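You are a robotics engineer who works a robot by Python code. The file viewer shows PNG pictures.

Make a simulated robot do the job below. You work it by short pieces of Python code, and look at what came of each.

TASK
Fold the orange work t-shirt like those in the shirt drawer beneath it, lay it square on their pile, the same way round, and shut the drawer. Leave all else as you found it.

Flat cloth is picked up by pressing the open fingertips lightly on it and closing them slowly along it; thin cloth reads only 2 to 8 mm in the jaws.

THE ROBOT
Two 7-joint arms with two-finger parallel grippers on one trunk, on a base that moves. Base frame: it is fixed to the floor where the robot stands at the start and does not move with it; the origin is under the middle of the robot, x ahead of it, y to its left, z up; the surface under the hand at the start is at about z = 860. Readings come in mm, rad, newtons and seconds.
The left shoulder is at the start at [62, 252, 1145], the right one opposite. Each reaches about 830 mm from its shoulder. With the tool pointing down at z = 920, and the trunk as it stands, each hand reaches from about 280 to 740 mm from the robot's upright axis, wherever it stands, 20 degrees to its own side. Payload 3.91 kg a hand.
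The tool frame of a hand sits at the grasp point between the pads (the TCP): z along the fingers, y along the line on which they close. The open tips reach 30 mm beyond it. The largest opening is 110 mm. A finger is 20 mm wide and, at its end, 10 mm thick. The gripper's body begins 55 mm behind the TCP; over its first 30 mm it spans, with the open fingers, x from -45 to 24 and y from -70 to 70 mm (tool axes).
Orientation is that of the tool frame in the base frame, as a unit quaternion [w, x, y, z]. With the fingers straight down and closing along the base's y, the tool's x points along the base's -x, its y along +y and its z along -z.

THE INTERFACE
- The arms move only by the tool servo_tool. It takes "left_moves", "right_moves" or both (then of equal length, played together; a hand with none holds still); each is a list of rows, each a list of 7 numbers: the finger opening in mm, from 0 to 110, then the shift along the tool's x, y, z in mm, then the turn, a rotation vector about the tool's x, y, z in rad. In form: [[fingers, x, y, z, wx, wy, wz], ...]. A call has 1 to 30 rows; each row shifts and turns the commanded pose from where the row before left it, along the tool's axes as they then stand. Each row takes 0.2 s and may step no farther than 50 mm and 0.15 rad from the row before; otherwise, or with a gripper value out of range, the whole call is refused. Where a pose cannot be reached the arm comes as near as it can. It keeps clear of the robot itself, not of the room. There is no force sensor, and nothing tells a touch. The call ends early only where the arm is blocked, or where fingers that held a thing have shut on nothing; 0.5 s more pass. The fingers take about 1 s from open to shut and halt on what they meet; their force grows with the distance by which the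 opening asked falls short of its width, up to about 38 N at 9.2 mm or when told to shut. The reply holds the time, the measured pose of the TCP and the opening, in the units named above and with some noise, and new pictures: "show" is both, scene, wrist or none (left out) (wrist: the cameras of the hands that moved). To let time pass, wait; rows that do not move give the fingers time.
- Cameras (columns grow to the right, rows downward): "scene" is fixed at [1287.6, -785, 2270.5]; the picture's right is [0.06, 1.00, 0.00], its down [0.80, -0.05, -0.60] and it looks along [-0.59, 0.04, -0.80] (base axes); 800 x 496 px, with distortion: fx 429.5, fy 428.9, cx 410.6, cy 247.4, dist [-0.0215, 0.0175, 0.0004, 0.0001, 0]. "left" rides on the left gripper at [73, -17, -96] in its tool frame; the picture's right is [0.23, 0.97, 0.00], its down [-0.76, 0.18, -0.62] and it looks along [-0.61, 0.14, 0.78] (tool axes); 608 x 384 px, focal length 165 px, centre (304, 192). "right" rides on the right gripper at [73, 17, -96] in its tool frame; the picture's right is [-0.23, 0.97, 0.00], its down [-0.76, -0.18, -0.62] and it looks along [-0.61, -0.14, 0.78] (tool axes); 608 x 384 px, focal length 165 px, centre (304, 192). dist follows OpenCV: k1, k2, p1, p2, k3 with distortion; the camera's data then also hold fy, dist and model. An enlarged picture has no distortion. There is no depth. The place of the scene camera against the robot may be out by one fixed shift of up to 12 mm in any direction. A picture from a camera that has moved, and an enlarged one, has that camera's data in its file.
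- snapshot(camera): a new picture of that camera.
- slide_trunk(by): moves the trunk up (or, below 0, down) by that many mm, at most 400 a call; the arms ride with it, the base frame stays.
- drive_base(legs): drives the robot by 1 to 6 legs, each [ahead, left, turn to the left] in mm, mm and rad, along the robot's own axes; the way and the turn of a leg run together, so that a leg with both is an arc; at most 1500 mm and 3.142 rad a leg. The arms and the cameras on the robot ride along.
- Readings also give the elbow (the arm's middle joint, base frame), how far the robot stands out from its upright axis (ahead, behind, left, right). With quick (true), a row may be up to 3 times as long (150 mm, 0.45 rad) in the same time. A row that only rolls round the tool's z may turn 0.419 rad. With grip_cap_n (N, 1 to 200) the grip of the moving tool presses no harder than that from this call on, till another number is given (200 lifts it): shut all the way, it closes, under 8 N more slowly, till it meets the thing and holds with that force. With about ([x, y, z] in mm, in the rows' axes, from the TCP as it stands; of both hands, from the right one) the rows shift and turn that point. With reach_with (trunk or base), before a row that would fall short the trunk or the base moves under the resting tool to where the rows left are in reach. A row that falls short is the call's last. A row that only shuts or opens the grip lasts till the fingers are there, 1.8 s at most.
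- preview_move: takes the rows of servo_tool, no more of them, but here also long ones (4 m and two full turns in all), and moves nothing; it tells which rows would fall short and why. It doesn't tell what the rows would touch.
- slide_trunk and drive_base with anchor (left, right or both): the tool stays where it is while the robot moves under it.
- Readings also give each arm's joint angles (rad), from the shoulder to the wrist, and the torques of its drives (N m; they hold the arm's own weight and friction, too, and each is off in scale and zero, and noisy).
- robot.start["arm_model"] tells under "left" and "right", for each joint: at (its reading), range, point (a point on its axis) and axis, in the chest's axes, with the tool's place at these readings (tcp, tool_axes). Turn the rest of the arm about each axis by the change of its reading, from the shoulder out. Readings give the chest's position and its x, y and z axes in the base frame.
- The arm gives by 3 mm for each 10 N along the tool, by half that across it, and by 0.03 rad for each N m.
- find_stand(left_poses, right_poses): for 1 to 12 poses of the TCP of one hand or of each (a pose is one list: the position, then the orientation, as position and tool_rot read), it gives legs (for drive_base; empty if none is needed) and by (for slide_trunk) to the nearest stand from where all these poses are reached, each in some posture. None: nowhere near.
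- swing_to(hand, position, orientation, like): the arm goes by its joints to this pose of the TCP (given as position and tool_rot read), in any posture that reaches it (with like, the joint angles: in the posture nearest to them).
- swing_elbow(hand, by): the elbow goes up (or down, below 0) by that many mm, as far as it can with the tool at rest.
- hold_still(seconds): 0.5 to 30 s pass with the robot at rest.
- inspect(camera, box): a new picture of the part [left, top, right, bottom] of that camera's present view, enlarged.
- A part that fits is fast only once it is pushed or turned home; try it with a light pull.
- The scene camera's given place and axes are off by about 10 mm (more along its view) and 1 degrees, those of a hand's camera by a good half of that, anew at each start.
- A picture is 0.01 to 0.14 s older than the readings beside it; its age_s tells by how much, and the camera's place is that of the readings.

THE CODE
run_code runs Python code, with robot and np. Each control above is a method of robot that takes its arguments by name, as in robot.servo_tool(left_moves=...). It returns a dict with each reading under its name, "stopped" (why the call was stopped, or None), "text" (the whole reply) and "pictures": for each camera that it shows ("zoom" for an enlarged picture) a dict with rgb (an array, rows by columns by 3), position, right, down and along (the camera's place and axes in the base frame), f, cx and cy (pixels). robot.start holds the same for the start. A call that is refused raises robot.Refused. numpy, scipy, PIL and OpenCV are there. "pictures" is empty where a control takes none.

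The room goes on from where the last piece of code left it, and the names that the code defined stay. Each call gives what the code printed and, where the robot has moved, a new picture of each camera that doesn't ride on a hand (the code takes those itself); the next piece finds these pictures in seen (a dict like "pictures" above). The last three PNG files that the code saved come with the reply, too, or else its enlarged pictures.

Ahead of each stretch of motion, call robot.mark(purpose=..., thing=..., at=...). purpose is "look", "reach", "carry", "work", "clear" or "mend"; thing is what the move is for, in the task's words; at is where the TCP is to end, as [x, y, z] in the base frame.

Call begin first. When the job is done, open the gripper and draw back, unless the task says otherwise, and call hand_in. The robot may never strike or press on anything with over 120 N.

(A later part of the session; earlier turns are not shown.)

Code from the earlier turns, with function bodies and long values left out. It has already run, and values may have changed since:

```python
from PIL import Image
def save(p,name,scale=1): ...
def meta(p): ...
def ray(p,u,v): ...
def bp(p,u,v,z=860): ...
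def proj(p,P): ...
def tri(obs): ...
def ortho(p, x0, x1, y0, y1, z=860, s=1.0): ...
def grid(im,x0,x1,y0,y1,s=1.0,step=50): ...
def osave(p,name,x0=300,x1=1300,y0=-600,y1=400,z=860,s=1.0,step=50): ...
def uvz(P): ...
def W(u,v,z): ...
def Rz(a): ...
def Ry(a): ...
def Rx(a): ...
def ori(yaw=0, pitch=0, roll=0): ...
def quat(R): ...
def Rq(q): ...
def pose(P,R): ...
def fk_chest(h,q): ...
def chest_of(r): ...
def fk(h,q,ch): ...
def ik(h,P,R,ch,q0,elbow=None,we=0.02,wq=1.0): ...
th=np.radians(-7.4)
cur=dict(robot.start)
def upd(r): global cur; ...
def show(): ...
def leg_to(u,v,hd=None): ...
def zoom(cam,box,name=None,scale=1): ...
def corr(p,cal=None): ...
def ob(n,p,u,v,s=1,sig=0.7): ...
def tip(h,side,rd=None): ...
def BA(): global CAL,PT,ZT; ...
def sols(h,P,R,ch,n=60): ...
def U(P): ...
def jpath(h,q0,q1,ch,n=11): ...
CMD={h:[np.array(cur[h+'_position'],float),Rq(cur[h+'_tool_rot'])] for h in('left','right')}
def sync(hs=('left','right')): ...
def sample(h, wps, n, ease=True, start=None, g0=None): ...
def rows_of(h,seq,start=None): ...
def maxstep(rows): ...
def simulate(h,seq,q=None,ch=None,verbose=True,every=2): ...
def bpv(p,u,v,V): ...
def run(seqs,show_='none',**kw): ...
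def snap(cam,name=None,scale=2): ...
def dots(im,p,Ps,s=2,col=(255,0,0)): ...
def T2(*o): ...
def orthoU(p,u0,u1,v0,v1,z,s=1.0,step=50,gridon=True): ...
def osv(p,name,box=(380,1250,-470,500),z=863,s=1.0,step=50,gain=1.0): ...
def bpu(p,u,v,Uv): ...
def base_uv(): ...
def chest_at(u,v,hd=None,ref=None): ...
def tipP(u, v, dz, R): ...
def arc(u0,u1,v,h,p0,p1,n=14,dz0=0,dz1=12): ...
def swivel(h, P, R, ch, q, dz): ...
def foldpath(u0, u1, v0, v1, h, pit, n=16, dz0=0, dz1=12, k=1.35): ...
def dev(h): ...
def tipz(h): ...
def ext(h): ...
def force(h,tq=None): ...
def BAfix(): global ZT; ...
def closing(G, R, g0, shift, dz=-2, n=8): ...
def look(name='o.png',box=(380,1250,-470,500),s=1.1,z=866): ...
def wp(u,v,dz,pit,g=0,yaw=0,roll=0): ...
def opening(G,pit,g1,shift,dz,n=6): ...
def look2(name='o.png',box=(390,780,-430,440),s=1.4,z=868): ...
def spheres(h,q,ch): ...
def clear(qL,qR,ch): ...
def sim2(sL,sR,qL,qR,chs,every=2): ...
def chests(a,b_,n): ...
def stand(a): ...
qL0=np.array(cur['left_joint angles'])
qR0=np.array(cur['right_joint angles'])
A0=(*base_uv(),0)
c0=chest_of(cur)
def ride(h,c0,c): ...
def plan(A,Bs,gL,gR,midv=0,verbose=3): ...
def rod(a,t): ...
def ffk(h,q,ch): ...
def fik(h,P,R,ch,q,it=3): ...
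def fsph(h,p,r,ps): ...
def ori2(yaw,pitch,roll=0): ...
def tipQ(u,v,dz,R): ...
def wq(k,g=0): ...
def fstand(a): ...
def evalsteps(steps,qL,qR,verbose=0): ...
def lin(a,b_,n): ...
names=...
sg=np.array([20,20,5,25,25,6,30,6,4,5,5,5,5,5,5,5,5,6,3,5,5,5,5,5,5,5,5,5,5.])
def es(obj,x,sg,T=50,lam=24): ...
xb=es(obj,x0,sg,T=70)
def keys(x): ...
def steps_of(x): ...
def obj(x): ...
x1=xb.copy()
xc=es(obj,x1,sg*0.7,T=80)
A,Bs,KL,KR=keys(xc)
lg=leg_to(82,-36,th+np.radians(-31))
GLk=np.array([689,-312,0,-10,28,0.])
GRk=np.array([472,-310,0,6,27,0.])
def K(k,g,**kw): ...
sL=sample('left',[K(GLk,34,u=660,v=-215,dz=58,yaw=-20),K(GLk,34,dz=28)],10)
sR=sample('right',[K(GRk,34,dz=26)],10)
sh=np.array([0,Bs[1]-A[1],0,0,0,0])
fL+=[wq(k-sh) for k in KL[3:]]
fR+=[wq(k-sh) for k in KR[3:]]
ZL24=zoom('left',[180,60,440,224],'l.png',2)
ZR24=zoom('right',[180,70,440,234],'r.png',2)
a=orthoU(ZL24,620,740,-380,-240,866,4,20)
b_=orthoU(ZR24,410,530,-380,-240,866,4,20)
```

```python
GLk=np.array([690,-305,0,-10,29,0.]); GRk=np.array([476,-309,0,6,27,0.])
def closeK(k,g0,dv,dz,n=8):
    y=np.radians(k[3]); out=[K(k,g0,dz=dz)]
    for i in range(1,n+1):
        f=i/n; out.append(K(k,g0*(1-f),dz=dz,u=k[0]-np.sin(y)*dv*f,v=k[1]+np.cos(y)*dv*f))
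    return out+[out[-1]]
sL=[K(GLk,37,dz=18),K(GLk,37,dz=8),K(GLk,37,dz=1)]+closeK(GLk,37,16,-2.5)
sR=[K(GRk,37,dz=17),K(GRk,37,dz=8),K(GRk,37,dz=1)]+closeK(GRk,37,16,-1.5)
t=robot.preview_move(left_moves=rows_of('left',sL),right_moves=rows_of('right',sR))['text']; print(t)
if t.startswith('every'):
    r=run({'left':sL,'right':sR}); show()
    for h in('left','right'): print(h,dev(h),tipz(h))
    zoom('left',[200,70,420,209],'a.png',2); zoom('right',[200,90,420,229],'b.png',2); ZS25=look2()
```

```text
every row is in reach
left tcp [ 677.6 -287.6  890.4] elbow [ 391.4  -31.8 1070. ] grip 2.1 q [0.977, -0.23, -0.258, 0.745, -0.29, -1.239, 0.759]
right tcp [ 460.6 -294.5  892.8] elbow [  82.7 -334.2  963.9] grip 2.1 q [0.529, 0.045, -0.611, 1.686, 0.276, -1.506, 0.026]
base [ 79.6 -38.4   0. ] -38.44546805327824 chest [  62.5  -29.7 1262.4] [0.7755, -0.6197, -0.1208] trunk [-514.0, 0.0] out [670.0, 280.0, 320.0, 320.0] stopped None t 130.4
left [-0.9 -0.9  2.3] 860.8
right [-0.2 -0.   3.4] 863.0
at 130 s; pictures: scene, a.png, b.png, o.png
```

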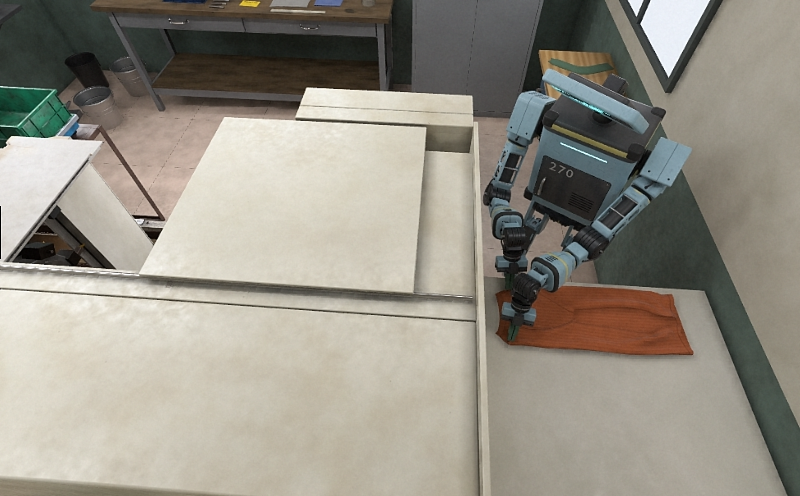

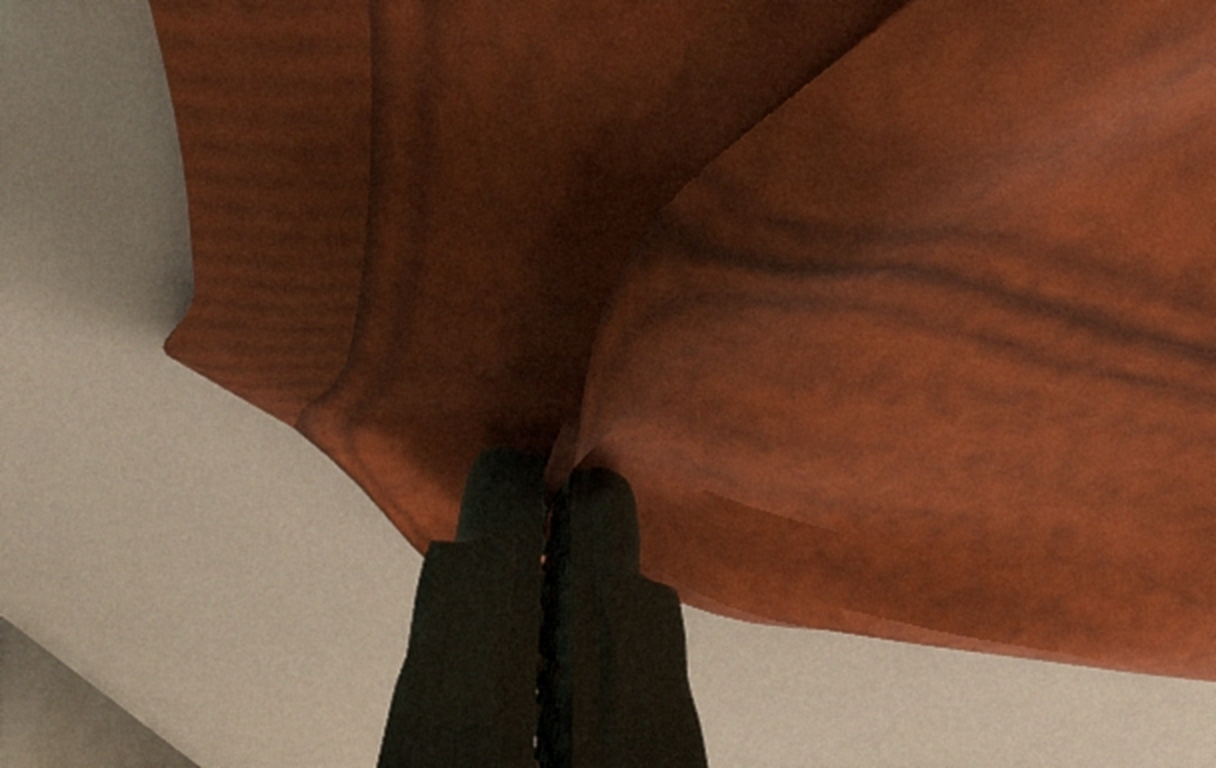

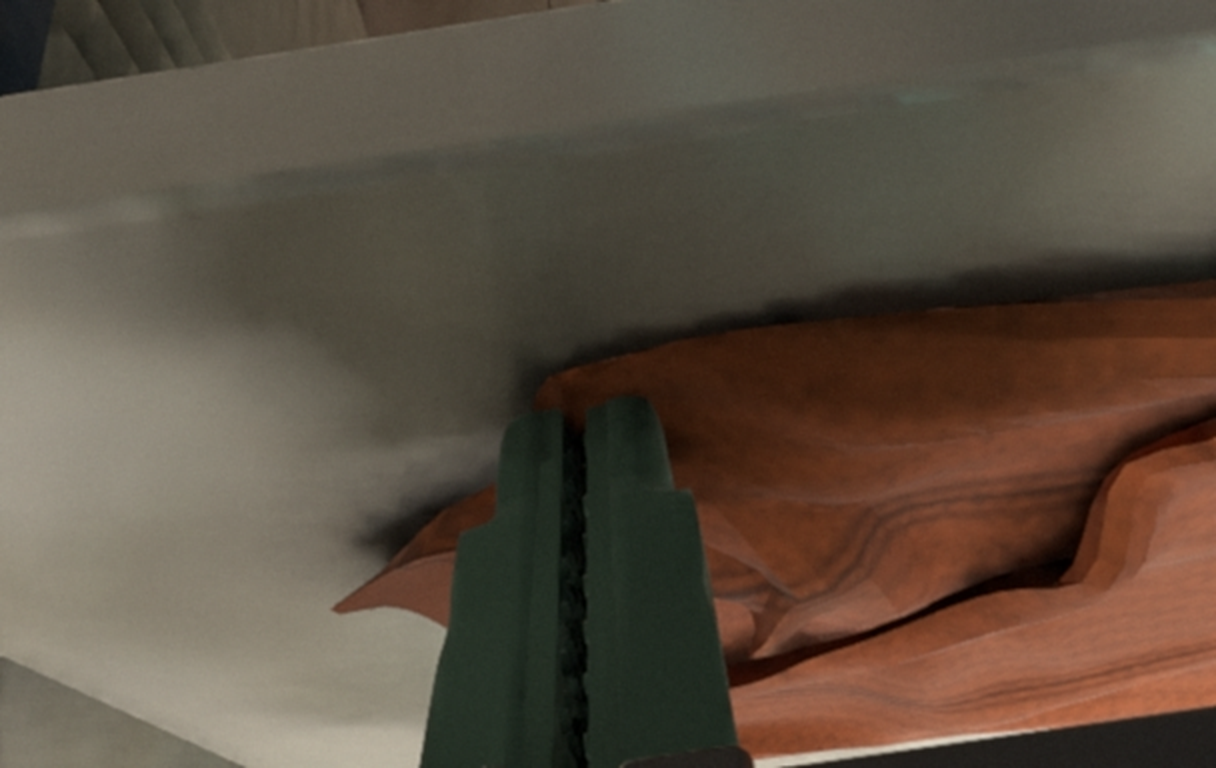

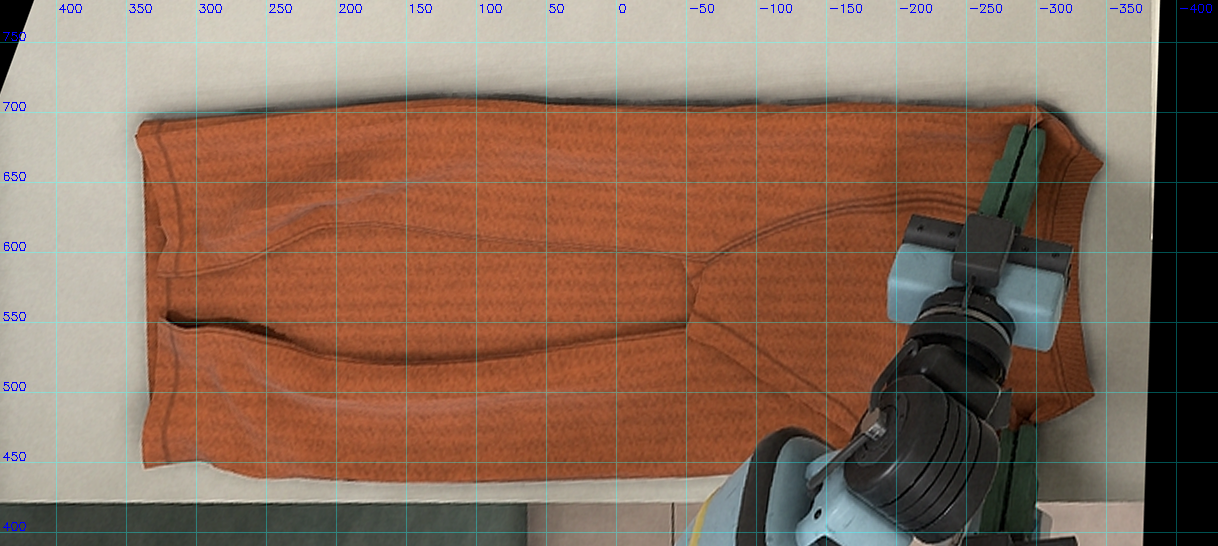

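```python
uL,uR=692,474
for k in KL: k[0]=uL
for k in KR: k[0]=uR
robot.mark(purpose='work',thing='t-shirt collar end',at=list(wq(KL[4])[0]))
sL=sample('left',[K(KL[0],0,v=-280,dz=20),K(KL[0],0,v=-252,dz=56,rol=-2)],5,g0=0)
sR=sample('right',[K(KR[0],0,v=-283,dz=20,pit=29,rol=2),K(KR[0],0,v=-255,dz=56,pit=32,rol=6)],5,g0=0)
r=run({'left':sL,'right':sR}); show()
snap('left','l.png'); snap('right','r.png'); zoom('scene',[475,265,605,356],'b.png',1.5)
```

```text
left tcp [ 677.7 -248.3  947.4] elbow [ 388.    -6.  1041.9] grip 2.1 q [0.878, -0.169, -0.22, 1.136, -0.232, -1.492, 0.616]
right tcp [ 458.  -259.6  946.6] elbow [  88.4 -324.2  963.9] grip 2.1 q [0.527, 0.009, -0.592, 1.824, 0.347, -1.581, 0.047]
base [ 79.6 -38.4   0. ] -38.44546805327824 chest [  63.1  -29.7 1262.4] [0.7754, -0.6197, -0.1214] trunk [-514.0, 0.0] out [650.0, 280.0, 320.0, 320.0] stopped None t 131.9
at 132 s; pictures: scene, l.png, r.png, b.png
```

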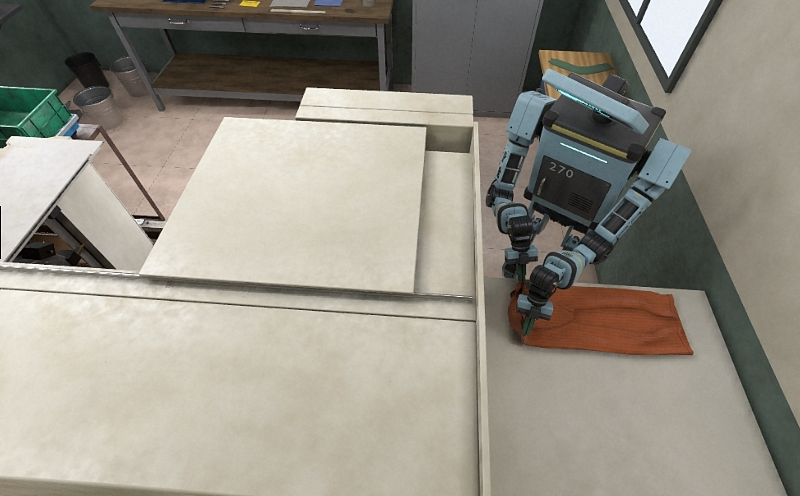

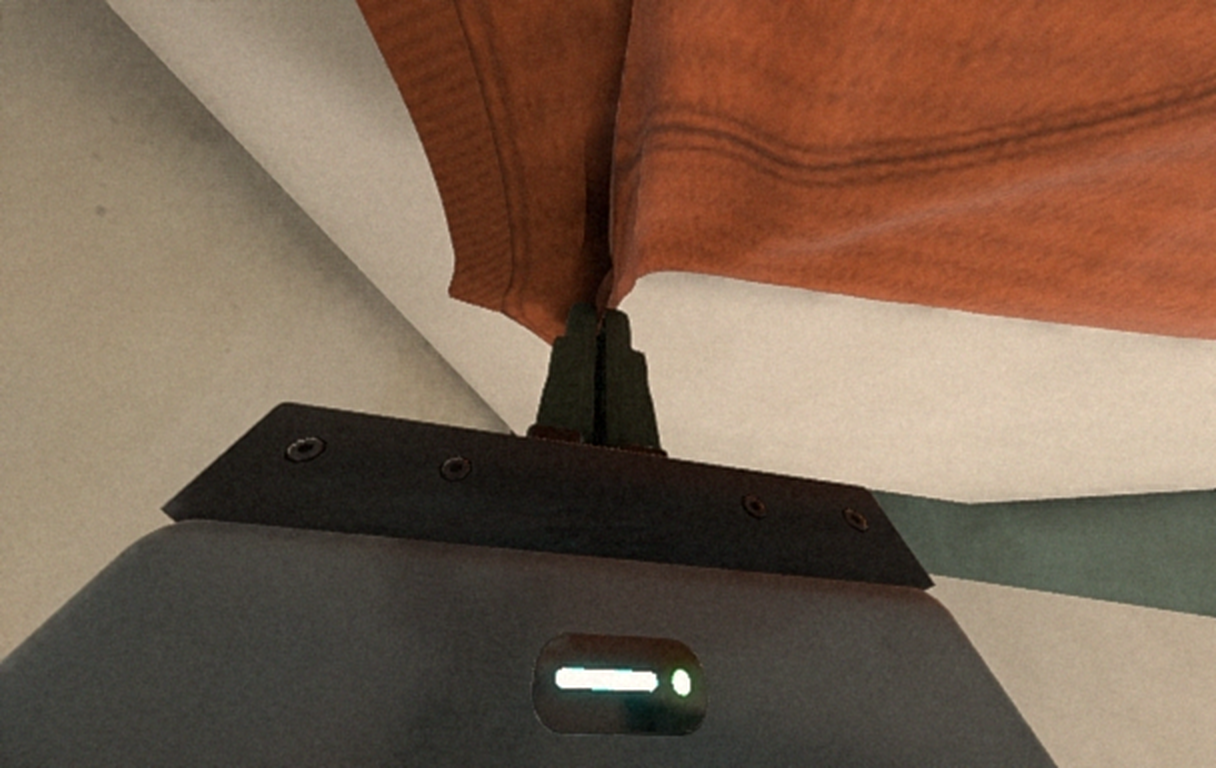

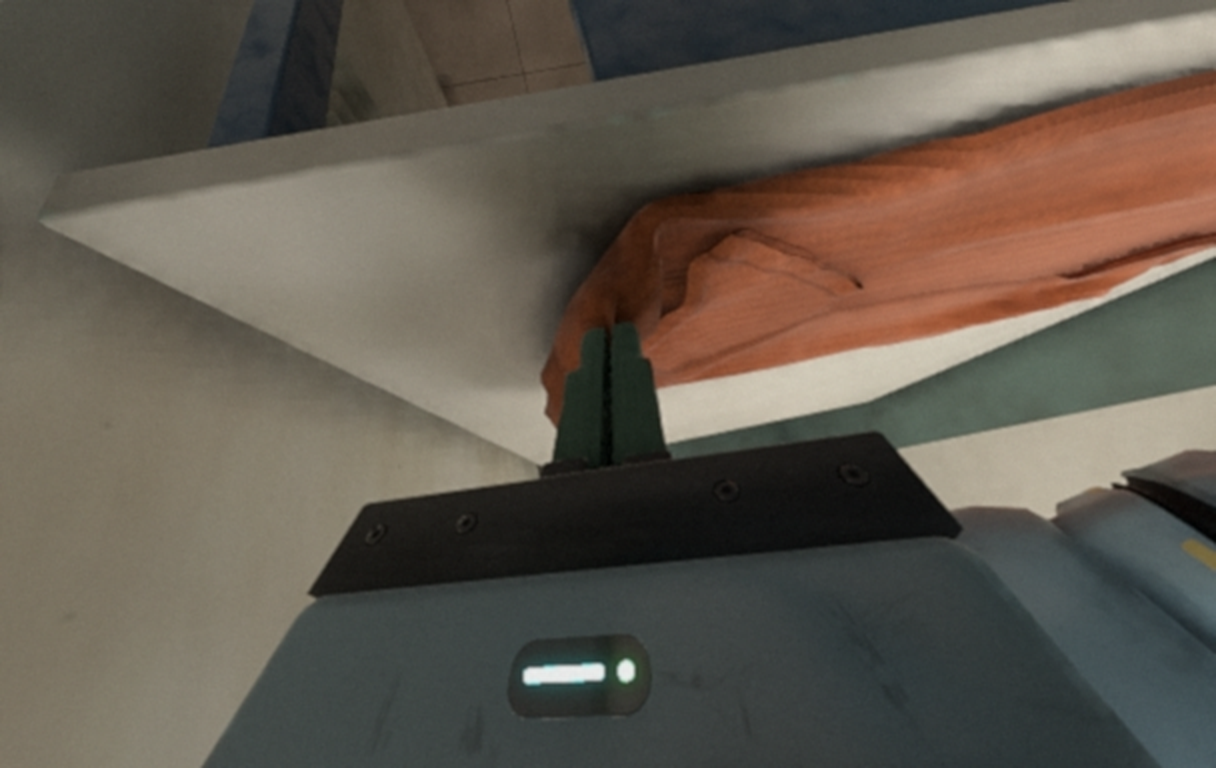

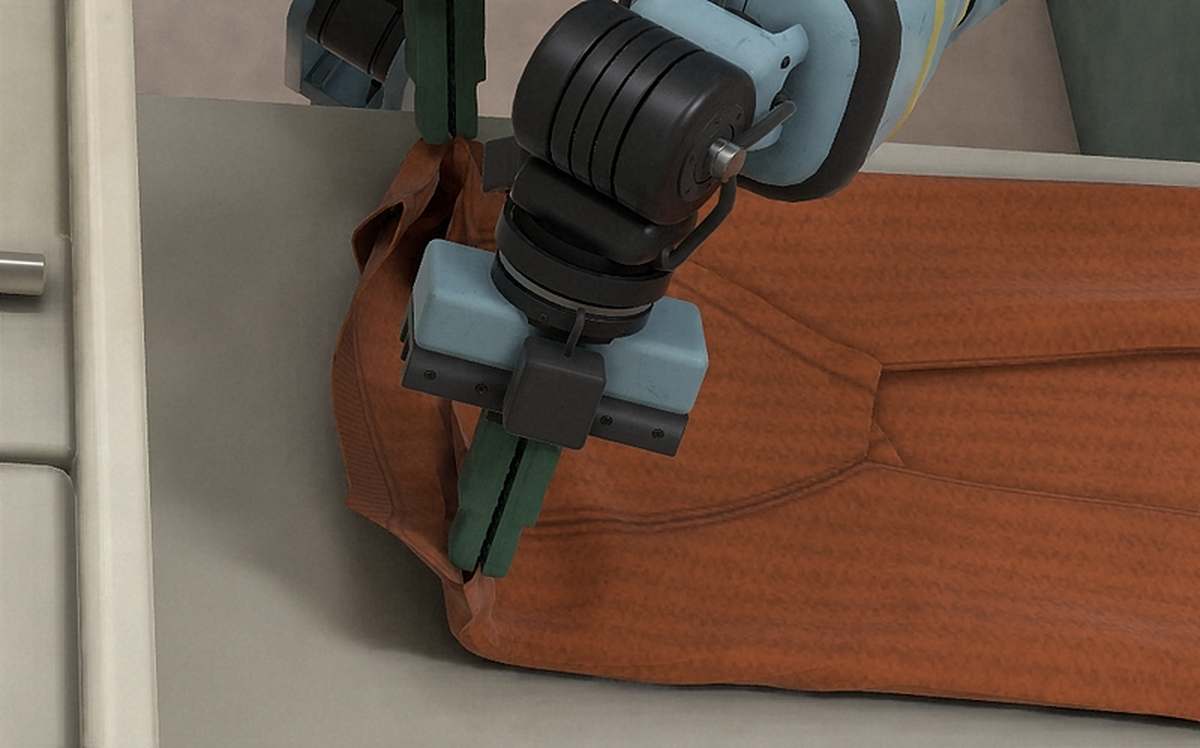

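```python
uL,uR=697,467
for k in KL: k[0]=uL
for k in KR: k[0]=uR
sL=sample('left',[K(KL[1],0,v=-188),K(KL[2],0,v=-120)],9,g0=0)
sR=sample('right',[K(KR[1],0,v=-191),K(KR[2],0,v=-123)],9,g0=0)
evalsteps([(l,r_,chest_of(cur)) for l,r_ in zip(sL,sR)],np.array(cur['left_joint angles']),np.array(cur['right_joint angles']),3)
r=run({'left':sL,'right':sR}); show()
snap('left','l.png'); snap('right','r.png'); zoom('scene',[485,255,635,356],'b.png',1.5)
```

```text
2 L [ 682. -216.  987.] e [ 395.    9. 1036.] [ 0.86 -0.13 -0.18  1.32 -0.18 -1.63  0.54] R [ 454. -230.  985.] e [  98. -312.  966.] [ 0.54 -0.04 -0.59  1.91  0.38 -1.64  0.08] D 47 wl 242 wr 96 tb 113 mg 0.28 err 0
5 L [ 684. -164. 1010.] e [ 398.   37. 1020.] [ 0.8  -0.05 -0.13  1.53 -0.11 -1.74  0.44] R [ 449. -182. 1007.] e [ 100. -290.  964.] [ 0.51 -0.09 -0.62  1.96  0.41 -1.63  0.09] D 56 wl 242 wr 118 tb 97 mg 0.26 err 0
8 L [ 683. -115. 1016.] e [ 395.   68. 1003.] [ 0.73  0.02 -0.08  1.69 -0.06 -1.79  0.36] R [ 450. -136. 1012.] e [ 100. -270.  962.] [ 0.48 -0.14 -0.67  1.94  0.45 -1.56  0.06] D 58 wl 242 wr 138 tb 79 mg 0.21 err 0
left tcp [ 682.9 -115.  1015.5] elbow [ 396.2   70.7 1003.1] grip 2.1 q [0.723, 0.03, -0.091, 1.688, -0.058, -1.792, 0.379]
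right tcp [ 449.9 -135.9 1011.6] elbow [ 101.6 -286.3  965. ] grip 1.8 q [0.511, -0.099, -0.705, 1.941, 0.483, -1.531, 0.119]
base [ 79.6 -38.4   0. ] -38.44546805327824 chest [  62.8  -29.7 1262.7] [0.7756, -0.6198, -0.1195] trunk [-514.0, 0.0] out [580.0, 280.0, 310.0, 310.0] stopped None t 134.5
at 135 s; pictures: scene, l.png, r.png, b.png
```

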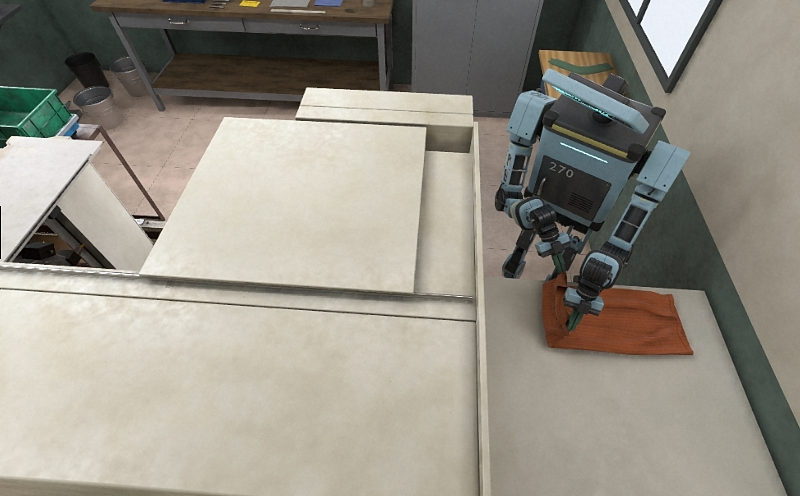

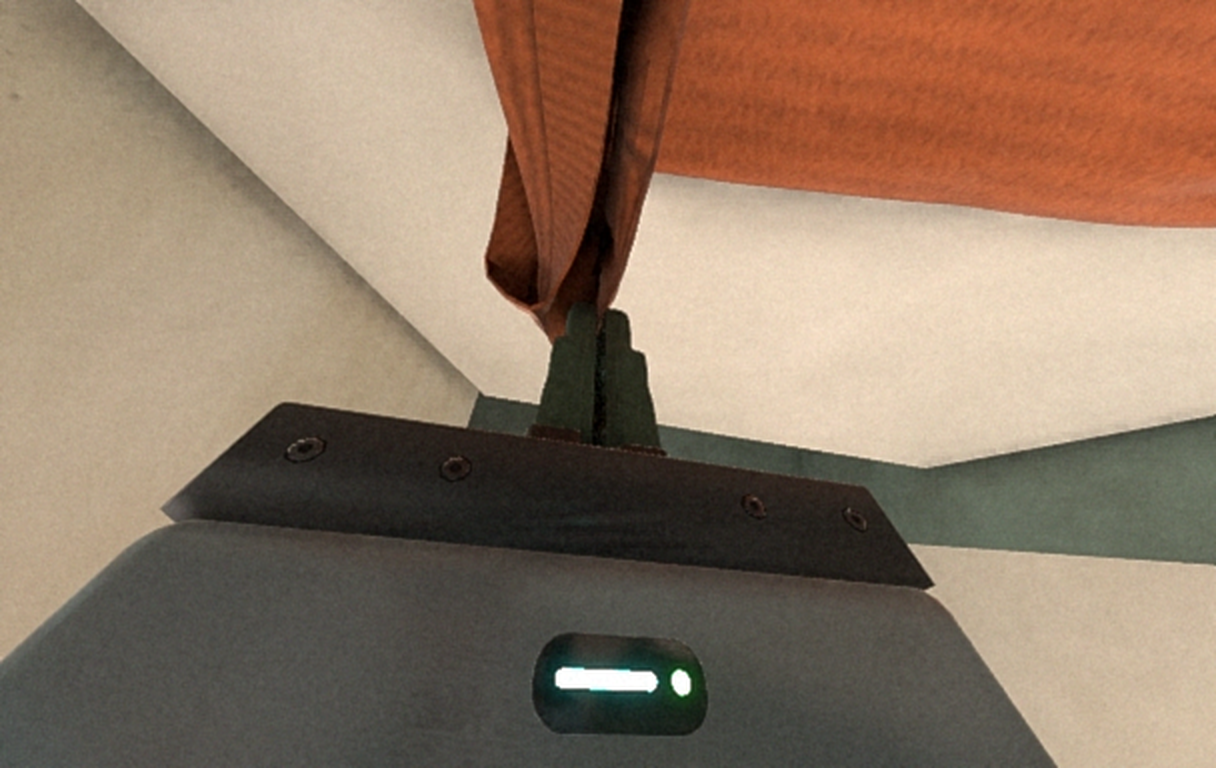

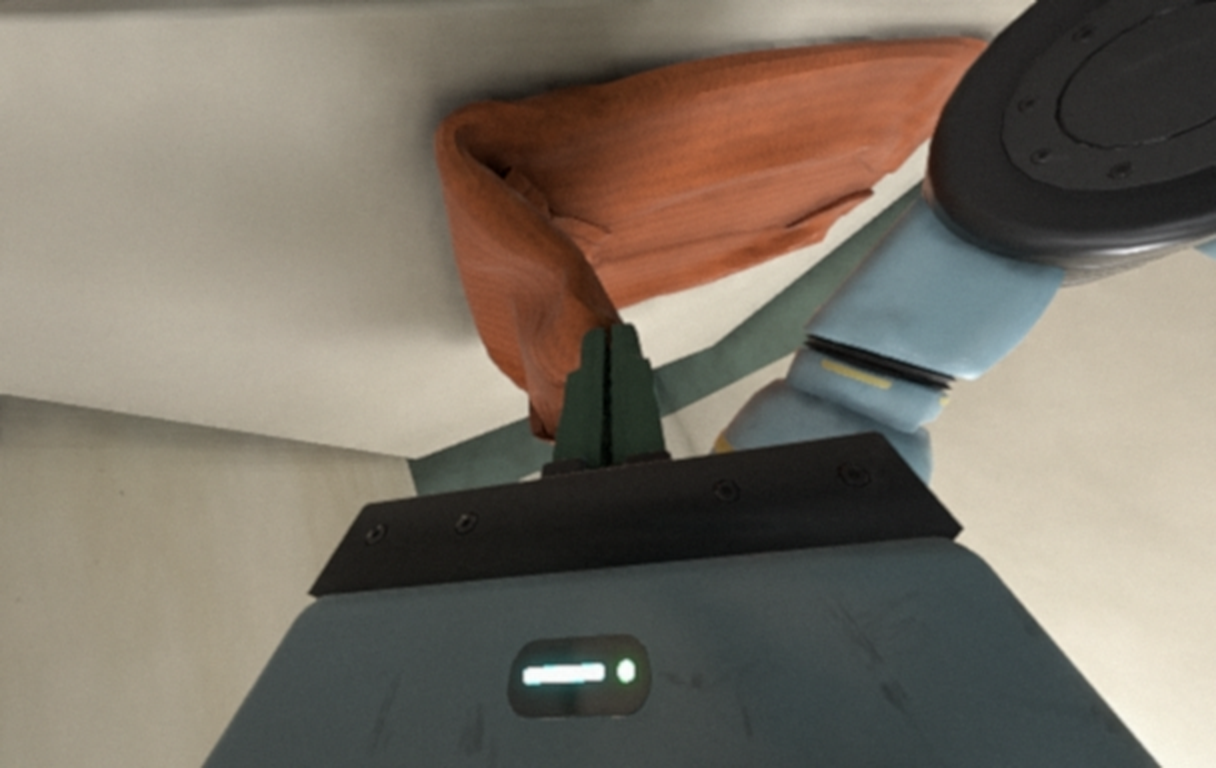

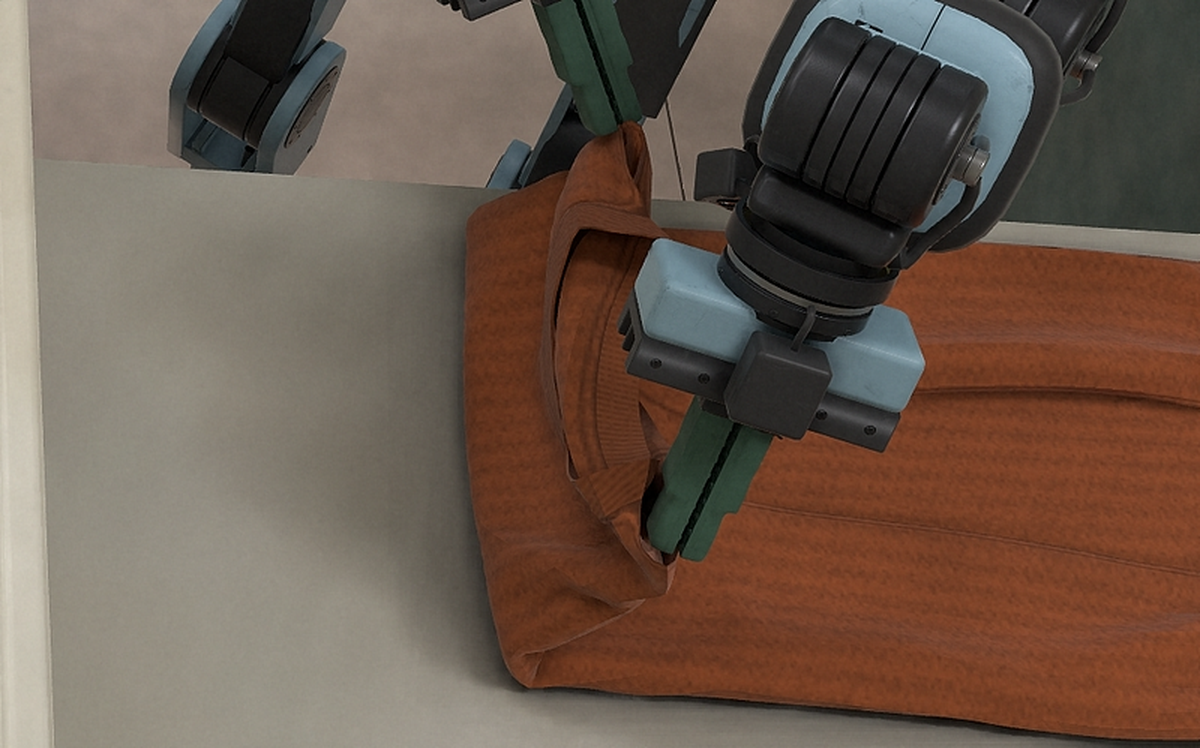

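```python
lg=leg_to(80,135,cur['robot x, y, heading'][2]); print(lg)
r=upd(robot.drive_base(legs=[lg])); sync(); show()
ZS27=look2(); snap('right','r.png'); zoom('scene',[545,255,715,361],'b.png',1.5)
```

```text
[-89.069570889564, 148.7374539838568, 0.0]
left tcp [ 682.6   55.4 1015.8] elbow [ 395.3  239.9 1003. ] grip 2.1 q [0.723, 0.028, -0.091, 1.688, -0.058, -1.792, 0.379]
right tcp [ 449.7   33.9 1011.8] elbow [ 101.9 -118.   964.9] grip 1.8 q [0.511, -0.099, -0.705, 1.941, 0.482, -1.532, 0.119]
base [ 79.8 128.9   0. ] -38.674651171330574 chest [  62.3  140.  1262.7] [0.7766, -0.6187, -0.1191] trunk [-514.0, 0.0] out [580.0, 280.0, 310.0, 310.0] stopped None t 137.2
at 138 s; pictures: scene, o.png, r.png, b.png
```

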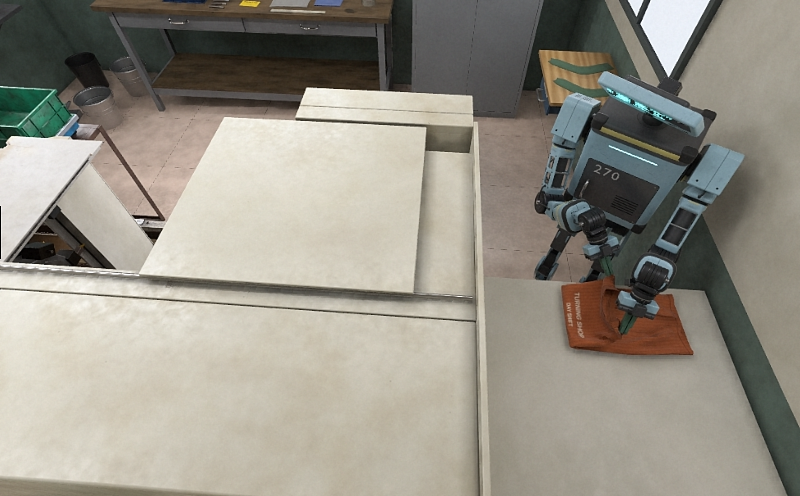

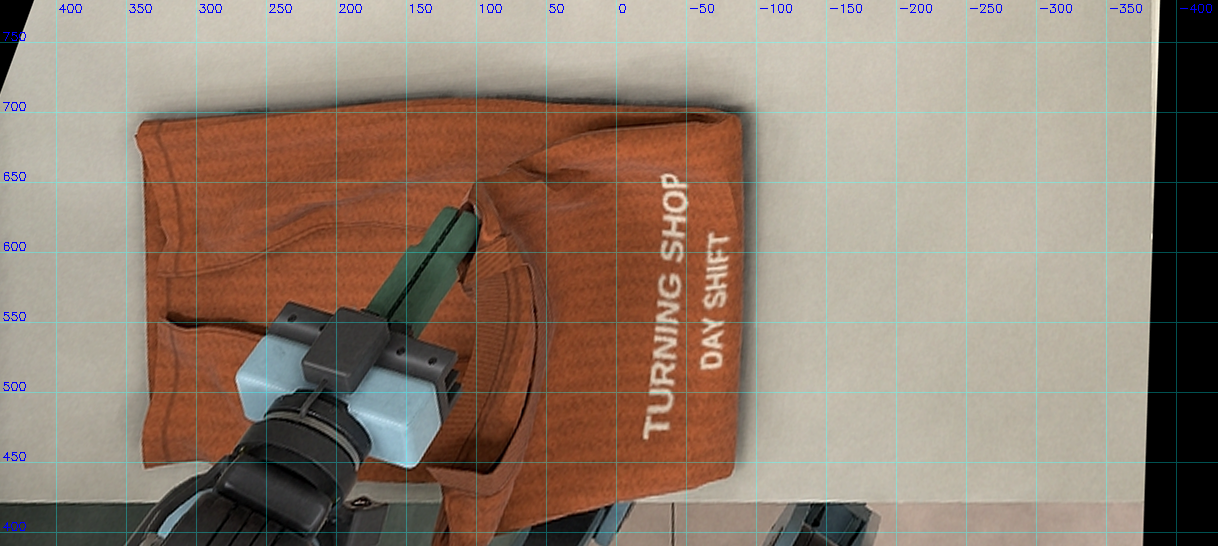

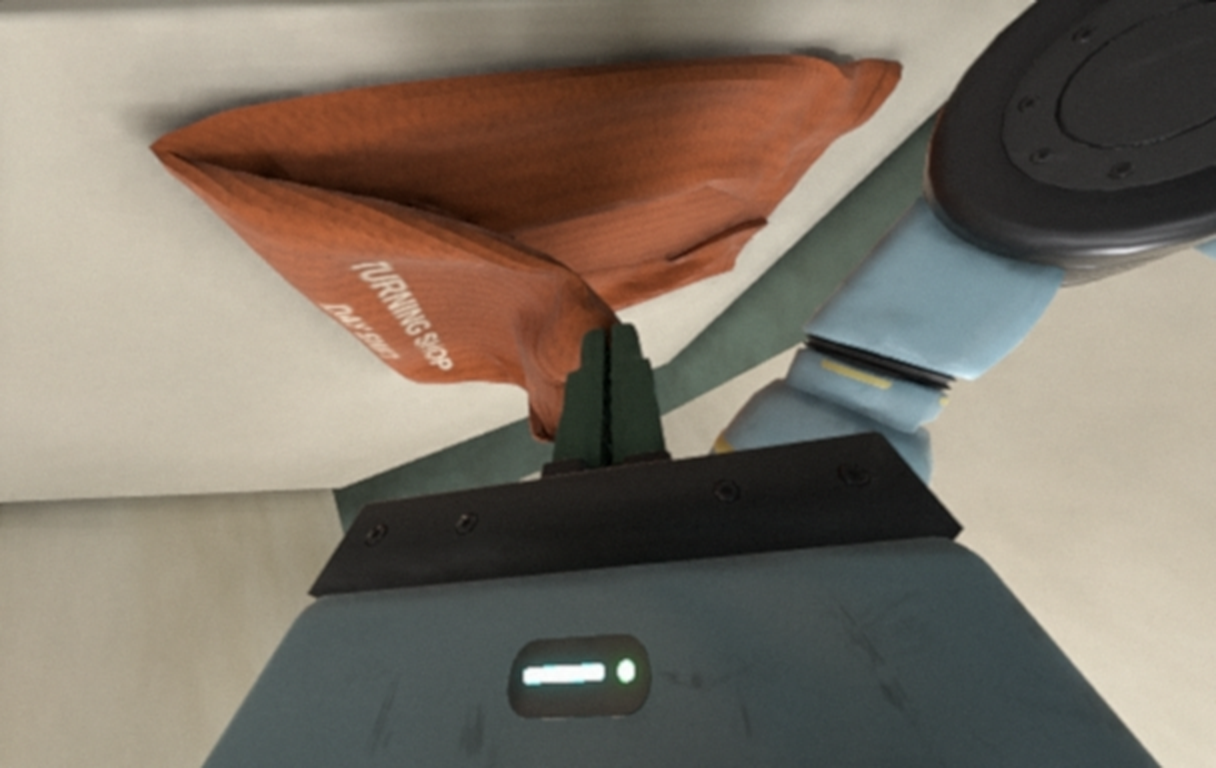

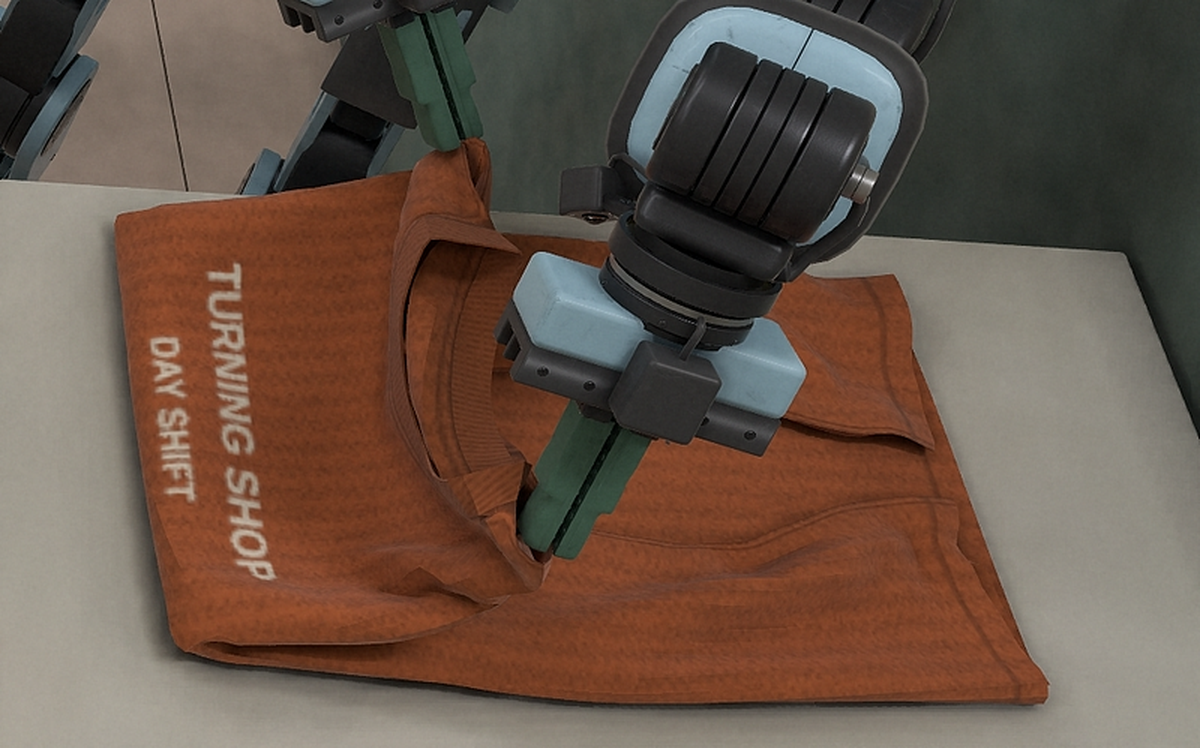

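```python
uL,uR=688,459
sL=sample('left',[K(KL[3],0,u=691,v=185,dz=120,rol=0),K(KL[4],0,u=uL,v=255,dz=95,pit=24,rol=5),K(KL[4],0,u=uL,v=277,dz=52,pit=20,rol=9)],15,g0=0)
sR=sample('right',[K(KR[3],0,u=461,v=182,dz=120),K(KR[4],0,u=uR,v=252,dz=95,pit=54,rol=28),K(KR[4],0,u=uR,v=274,dz=52,pit=56,rol=29)],15,g0=0)
evalsteps([(l,r_,chest_of(cur)) for l,r_ in zip(sL,sR)],np.array(cur['left_joint angles']),np.array(cur['right_joint angles']),3)
t=robot.preview_move(left_moves=rows_of('left',sL),right_moves=rows_of('right',sR))['text']; print(t)
if t.startswith('every'):
    r=run({'left':sL,'right':sR}); show()
    ZS28=look2(z=878); snap('right','r.png'); zoom('scene',[580,255,730,361],'b.png',1.5)
```

```text
2 L [ 680.   96. 1015.] e [393. 266. 992.] [ 0.67  0.09 -0.05  1.79 -0.02 -1.83  0.33] R [ 447.   75. 1011.] e [ 98. -97. 961.] [ 0.47 -0.14 -0.77  1.93  0.44 -1.46  0.12] D 56 wl 72 wr 310 tb 69 mg 0.17 err 0
5 L [ 678.  151. 1013.] e [388. 301. 981.] [ 0.59  0.16  0.03  1.89  0.03 -1.87  0.27] R [ 445.  131. 1007.] e [ 92. -71. 959.] [ 0.42 -0.19 -0.86  1.89  0.39 -1.35  0.11] D 53 wl 72 wr 322 tb 57 mg 0.14 err 0
8 L [ 676.  212. 1006.] e [383. 339. 974.] [ 0.51  0.25  0.12  1.96  0.09 -1.91  0.2 ] R [442. 192. 998.] e [ 86. -43. 959.] [ 0.37 -0.25 -0.96  1.81  0.33 -1.2   0.09] D 45 wl 72 wr 322 tb 51 mg 0.10 err 0
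11 L [676. 259. 982.] e [376. 368. 971.] [ 0.45  0.31  0.17  1.94  0.11 -1.92  0.16] R [441. 239. 972.] e [ 78. -24. 959.] [ 0.33 -0.29 -1.04  1.68  0.29 -1.03  0.06] D 41 wl 49 wr 322 tb 48 mg 0.09 err 0
14 L [677. 275. 943.] e [366. 378. 967.] [ 0.4   0.32  0.15  1.86  0.07 -1.87  0.16] R [441. 255. 934.] e [ 70. -22. 955.] [ 0.3  -0.28 -1.07  1.57  0.3  -0.87  0.02] D 39 wl 39 wr 322 tb 43 mg 0.12 err 0
every row is in reach
left tcp [676.4 274.9 943.2] elbow [365.3 378.3 967. ] grip 2.1 q [0.403, 0.319, 0.154, 1.866, 0.07, -1.871, 0.161]
right tcp [440.5 254.8 933.2] elbow [ 137.8 -106.1  985. ] grip 1.4 q [0.661, -0.154, -1.403, 1.569, 0.316, -0.74, 0.552]
base [ 79.7 129.1   0. ] -38.674651171330574 chest [  62.3  139.5 1262.8] [0.7766, -0.6187, -0.1188] trunk [-514.0, 0.0] out [470.0, 280.0, 470.0, 320.0] stopped None t 141.2
at 141 s; pictures: scene, o.png, r.png, b.png
```

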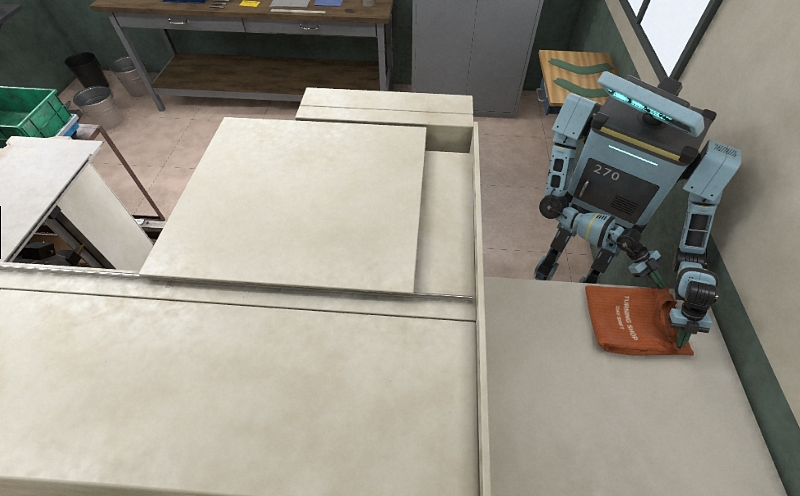

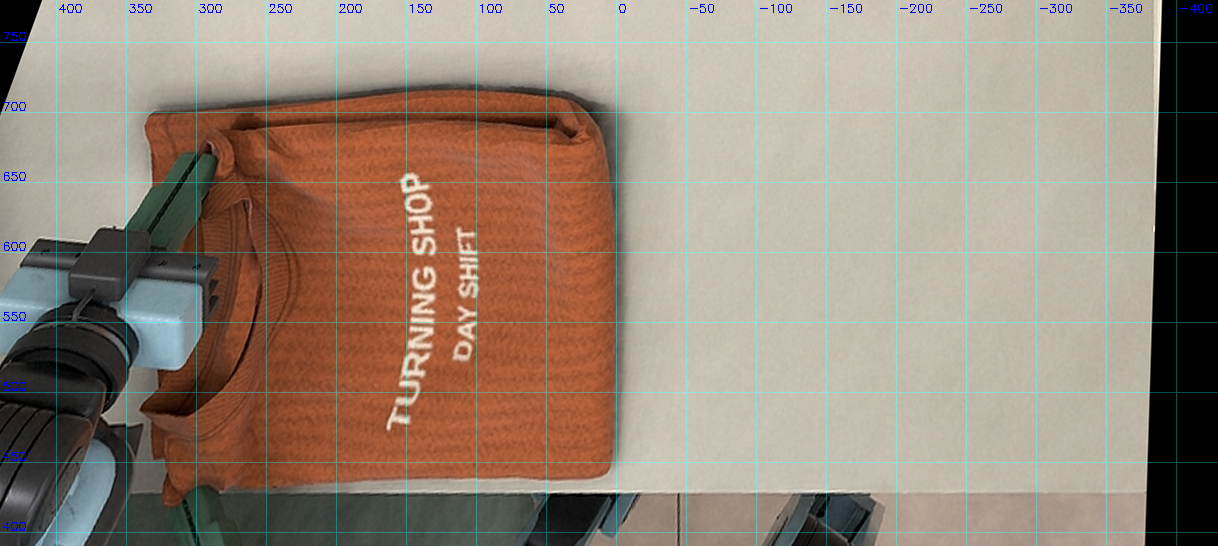

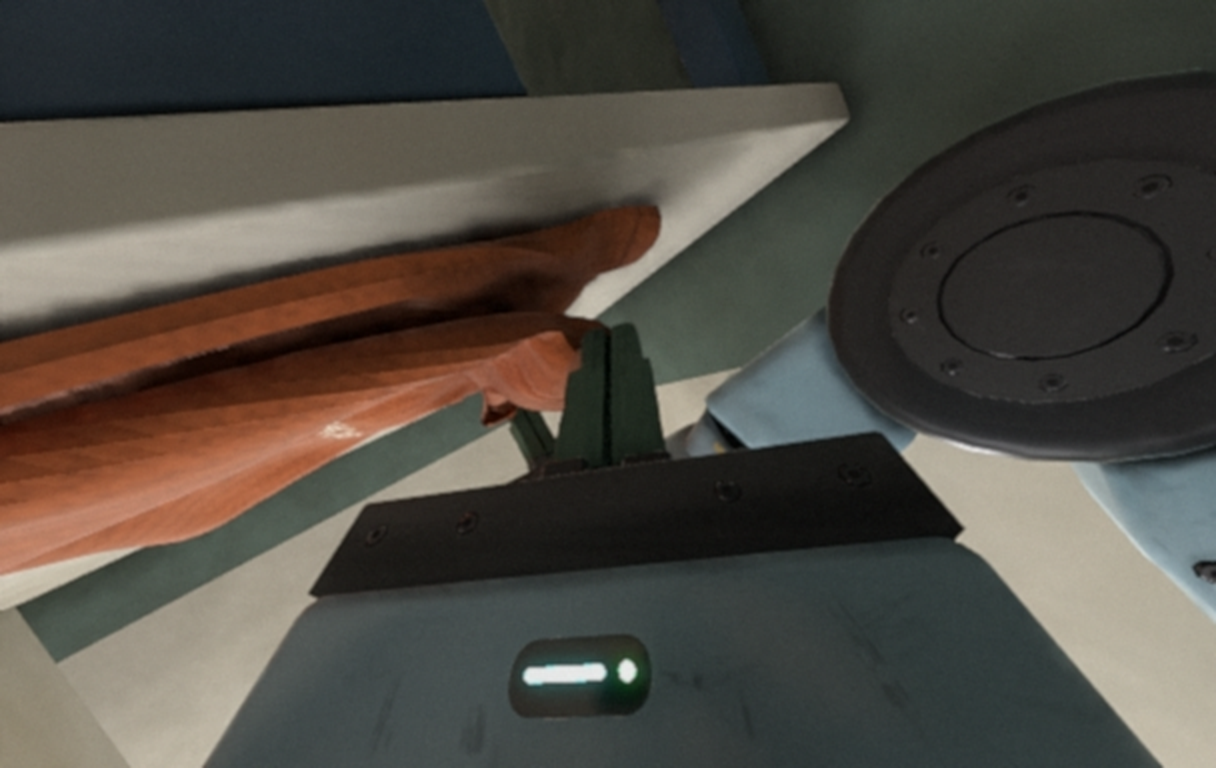

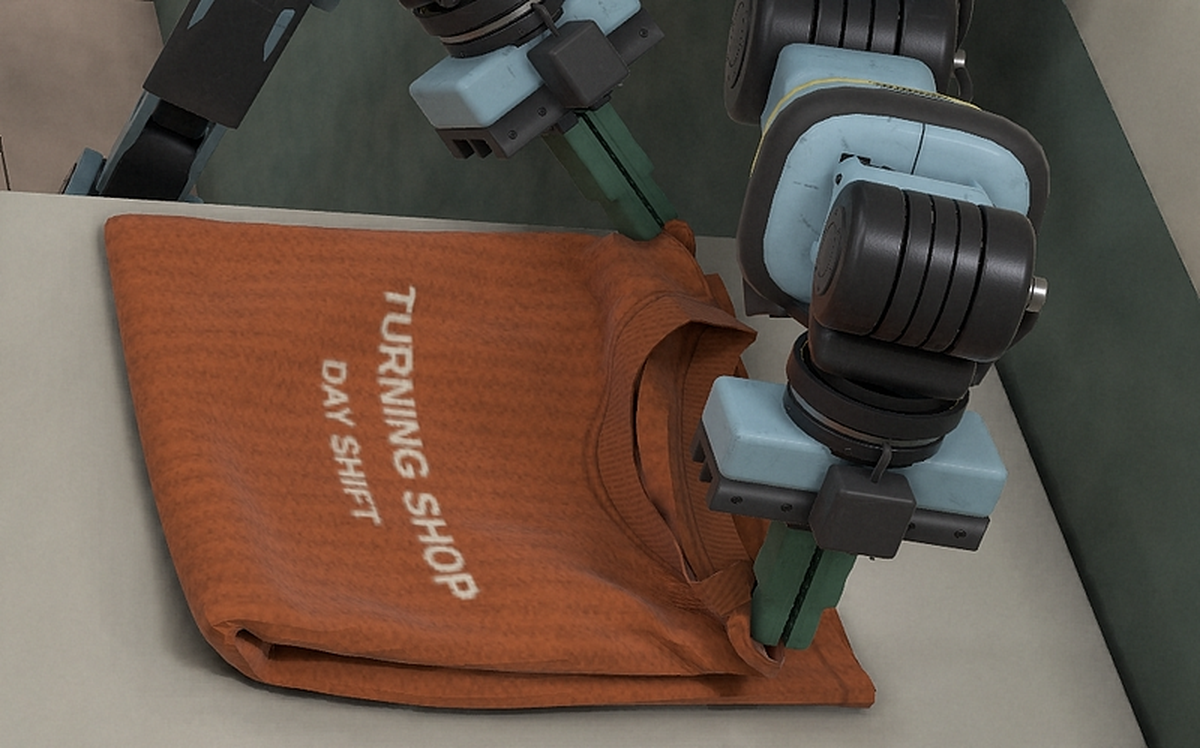

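```python
sL=sample('left',[K(KL[4],0,u=690,v=296,dz=46,pit=21,rol=13),K(KL[4],0,u=692,v=309,dz=32,pit=21,rol=16)],6,g0=0)
sR=sample('right',[K(KR[4],0,u=459,v=296,dz=46,pit=56,rol=28),K(KR[4],0,u=459,v=310,dz=34,pit=56,rol=27)],6,g0=0)
evalsteps([(l,r_,chest_of(cur)) for l,r_ in zip(sL,sR)],np.array(cur['left_joint angles']),np.array(cur['right_joint angles']),2)
t=robot.preview_move(left_moves=rows_of('left',sL),right_moves=rows_of('right',sR))['text']; print(t)
if t.startswith('every'):
    r=run({'left':sL,'right':sR}); show()
    ZS29=look2(z=878); snap('left','l.png'); zoom('scene',[580,255,730,361],'b.png',1.5)
```

```text
1 L [678. 284. 941.] e [363. 384. 966.] [ 0.39  0.33  0.15  1.87  0.05 -1.86  0.16] R [441. 268. 931.] e [138. -92. 985.] [ 0.64 -0.19 -1.41  1.54  0.27 -0.75  0.56] D 30 wl 33 wr 315 tb 43 mg 0.15 err 0
3 L [679. 296. 934.] e [359. 392. 965.] [ 0.36  0.35  0.14  1.86  0.01 -1.83  0.17] R [440. 283. 925.] e [136. -76. 983.] [ 0.61 -0.23 -1.42  1.49  0.22 -0.74  0.58] D 21 wl 25 wr 321 tb 42 mg 0.17 err 0
5 L [680. 304. 922.] e [354. 397. 964.] [ 0.34  0.36  0.13  1.84 -0.01 -1.8   0.18] R [440. 292. 916.] e [133. -65. 982.] [ 0.59 -0.26 -1.42  1.44  0.18 -0.73  0.59] D 15 wl 21 wr 321 tb 40 mg 0.14 err 0
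right hand would fall short: row 5, 6 (row 5: the arm would meet the robot's body; short by 6.0 mm and 0.0 rad; no clear posture reaches the last pose from here; it does with the base 71.0 mm ahead and 71.0 to the left; it does with the tool turned by [0.14, 0.017, 0.209] rad about the base axes; with reach_with the robot looks for a place from which the rows are in reach)
at 141 s; pictures: scene
```

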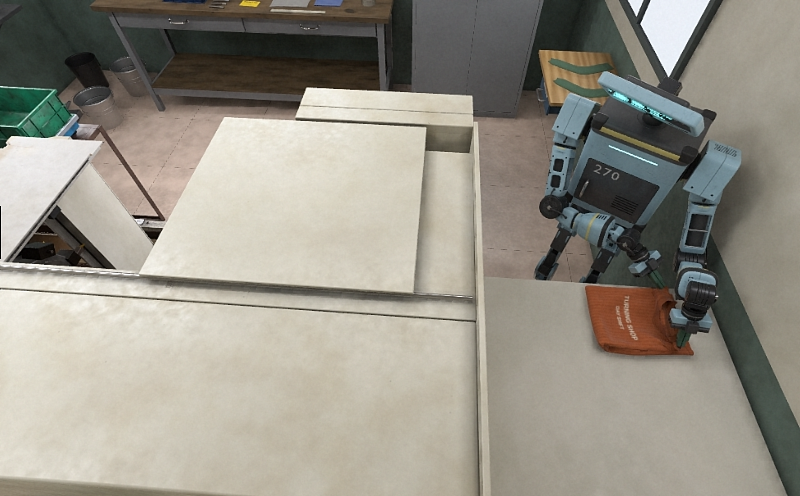

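```python
y4=KR[4][3]; print(y4)
for dy,ro in((8,30),(12,32),(16,34)):
    sL=sample('left',[K(KL[4],0,u=690,v=295,dz=46,pit=21,rol=11),K(KL[4],0,u=692,v=307,dz=32,pit=21,rol=13)],6,g0=0)
    sR=sample('right',[K(KR[4],0,u=459,v=296,dz=46,pit=56,rol=(29+ro)/2,yaw=y4+dy*.65),K(KR[4],0,u=459,v=309,dz=34,pit=56,rol=ro,yaw=y4+dy)],6,g0=0)
    evalsteps([(l,r_,chest_of(cur)) for l,r_ in zip(sL,sR)],np.array(cur['left_joint angles']),np.array(cur['right_joint angles']),6)
    t=robot.preview_move(left_moves=rows_of('left',sL),right_moves=rows_of('right',sR))['text']; print(dy,t)
    if t.startswith('every'):
        r=run({'left':sL,'right':sR}); show()
        ZS29=look2(z=878); snap('left','l.png'); zoom('scene',[580,255,730,361],'b.png',1.5); break
```

```text
11.94313492688711
5 L [680. 303. 923.] e [353. 397. 963.] [ 0.34  0.35  0.17  1.85  0.04 -1.79  0.16] R [444. 288. 915.] e [ 167.  -98. 1007.] [ 0.76 -0.22 -1.5   1.4   0.56 -0.59  0.41] D 30 wl 21 wr 309 tb 80 mg 0.18 err 0
8 every row is in reach
left tcp [680.1 302.7 922.9] elbow [353.5 396.9 963.1] grip 2.1 q [0.339, 0.349, 0.166, 1.85, 0.037, -1.791, 0.159]
right tcp [443.6 286.9 915.1] elbow [ 185.9 -111.1 1026.2] grip 1.4 q [0.867, -0.22, -1.609, 1.398, 0.522, -0.529, 0.59]
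base [ 79.7 129.1   0. ] -38.674651171330574 chest [  62.4  139.5 1262.7] [0.7765, -0.6186, -0.1196] trunk [-514.0, 0.0] out [460.0, 280.0, 500.0, 320.0] stopped None t 143.5
at 144 s; pictures: scene, o.png, l.png, b.png
```

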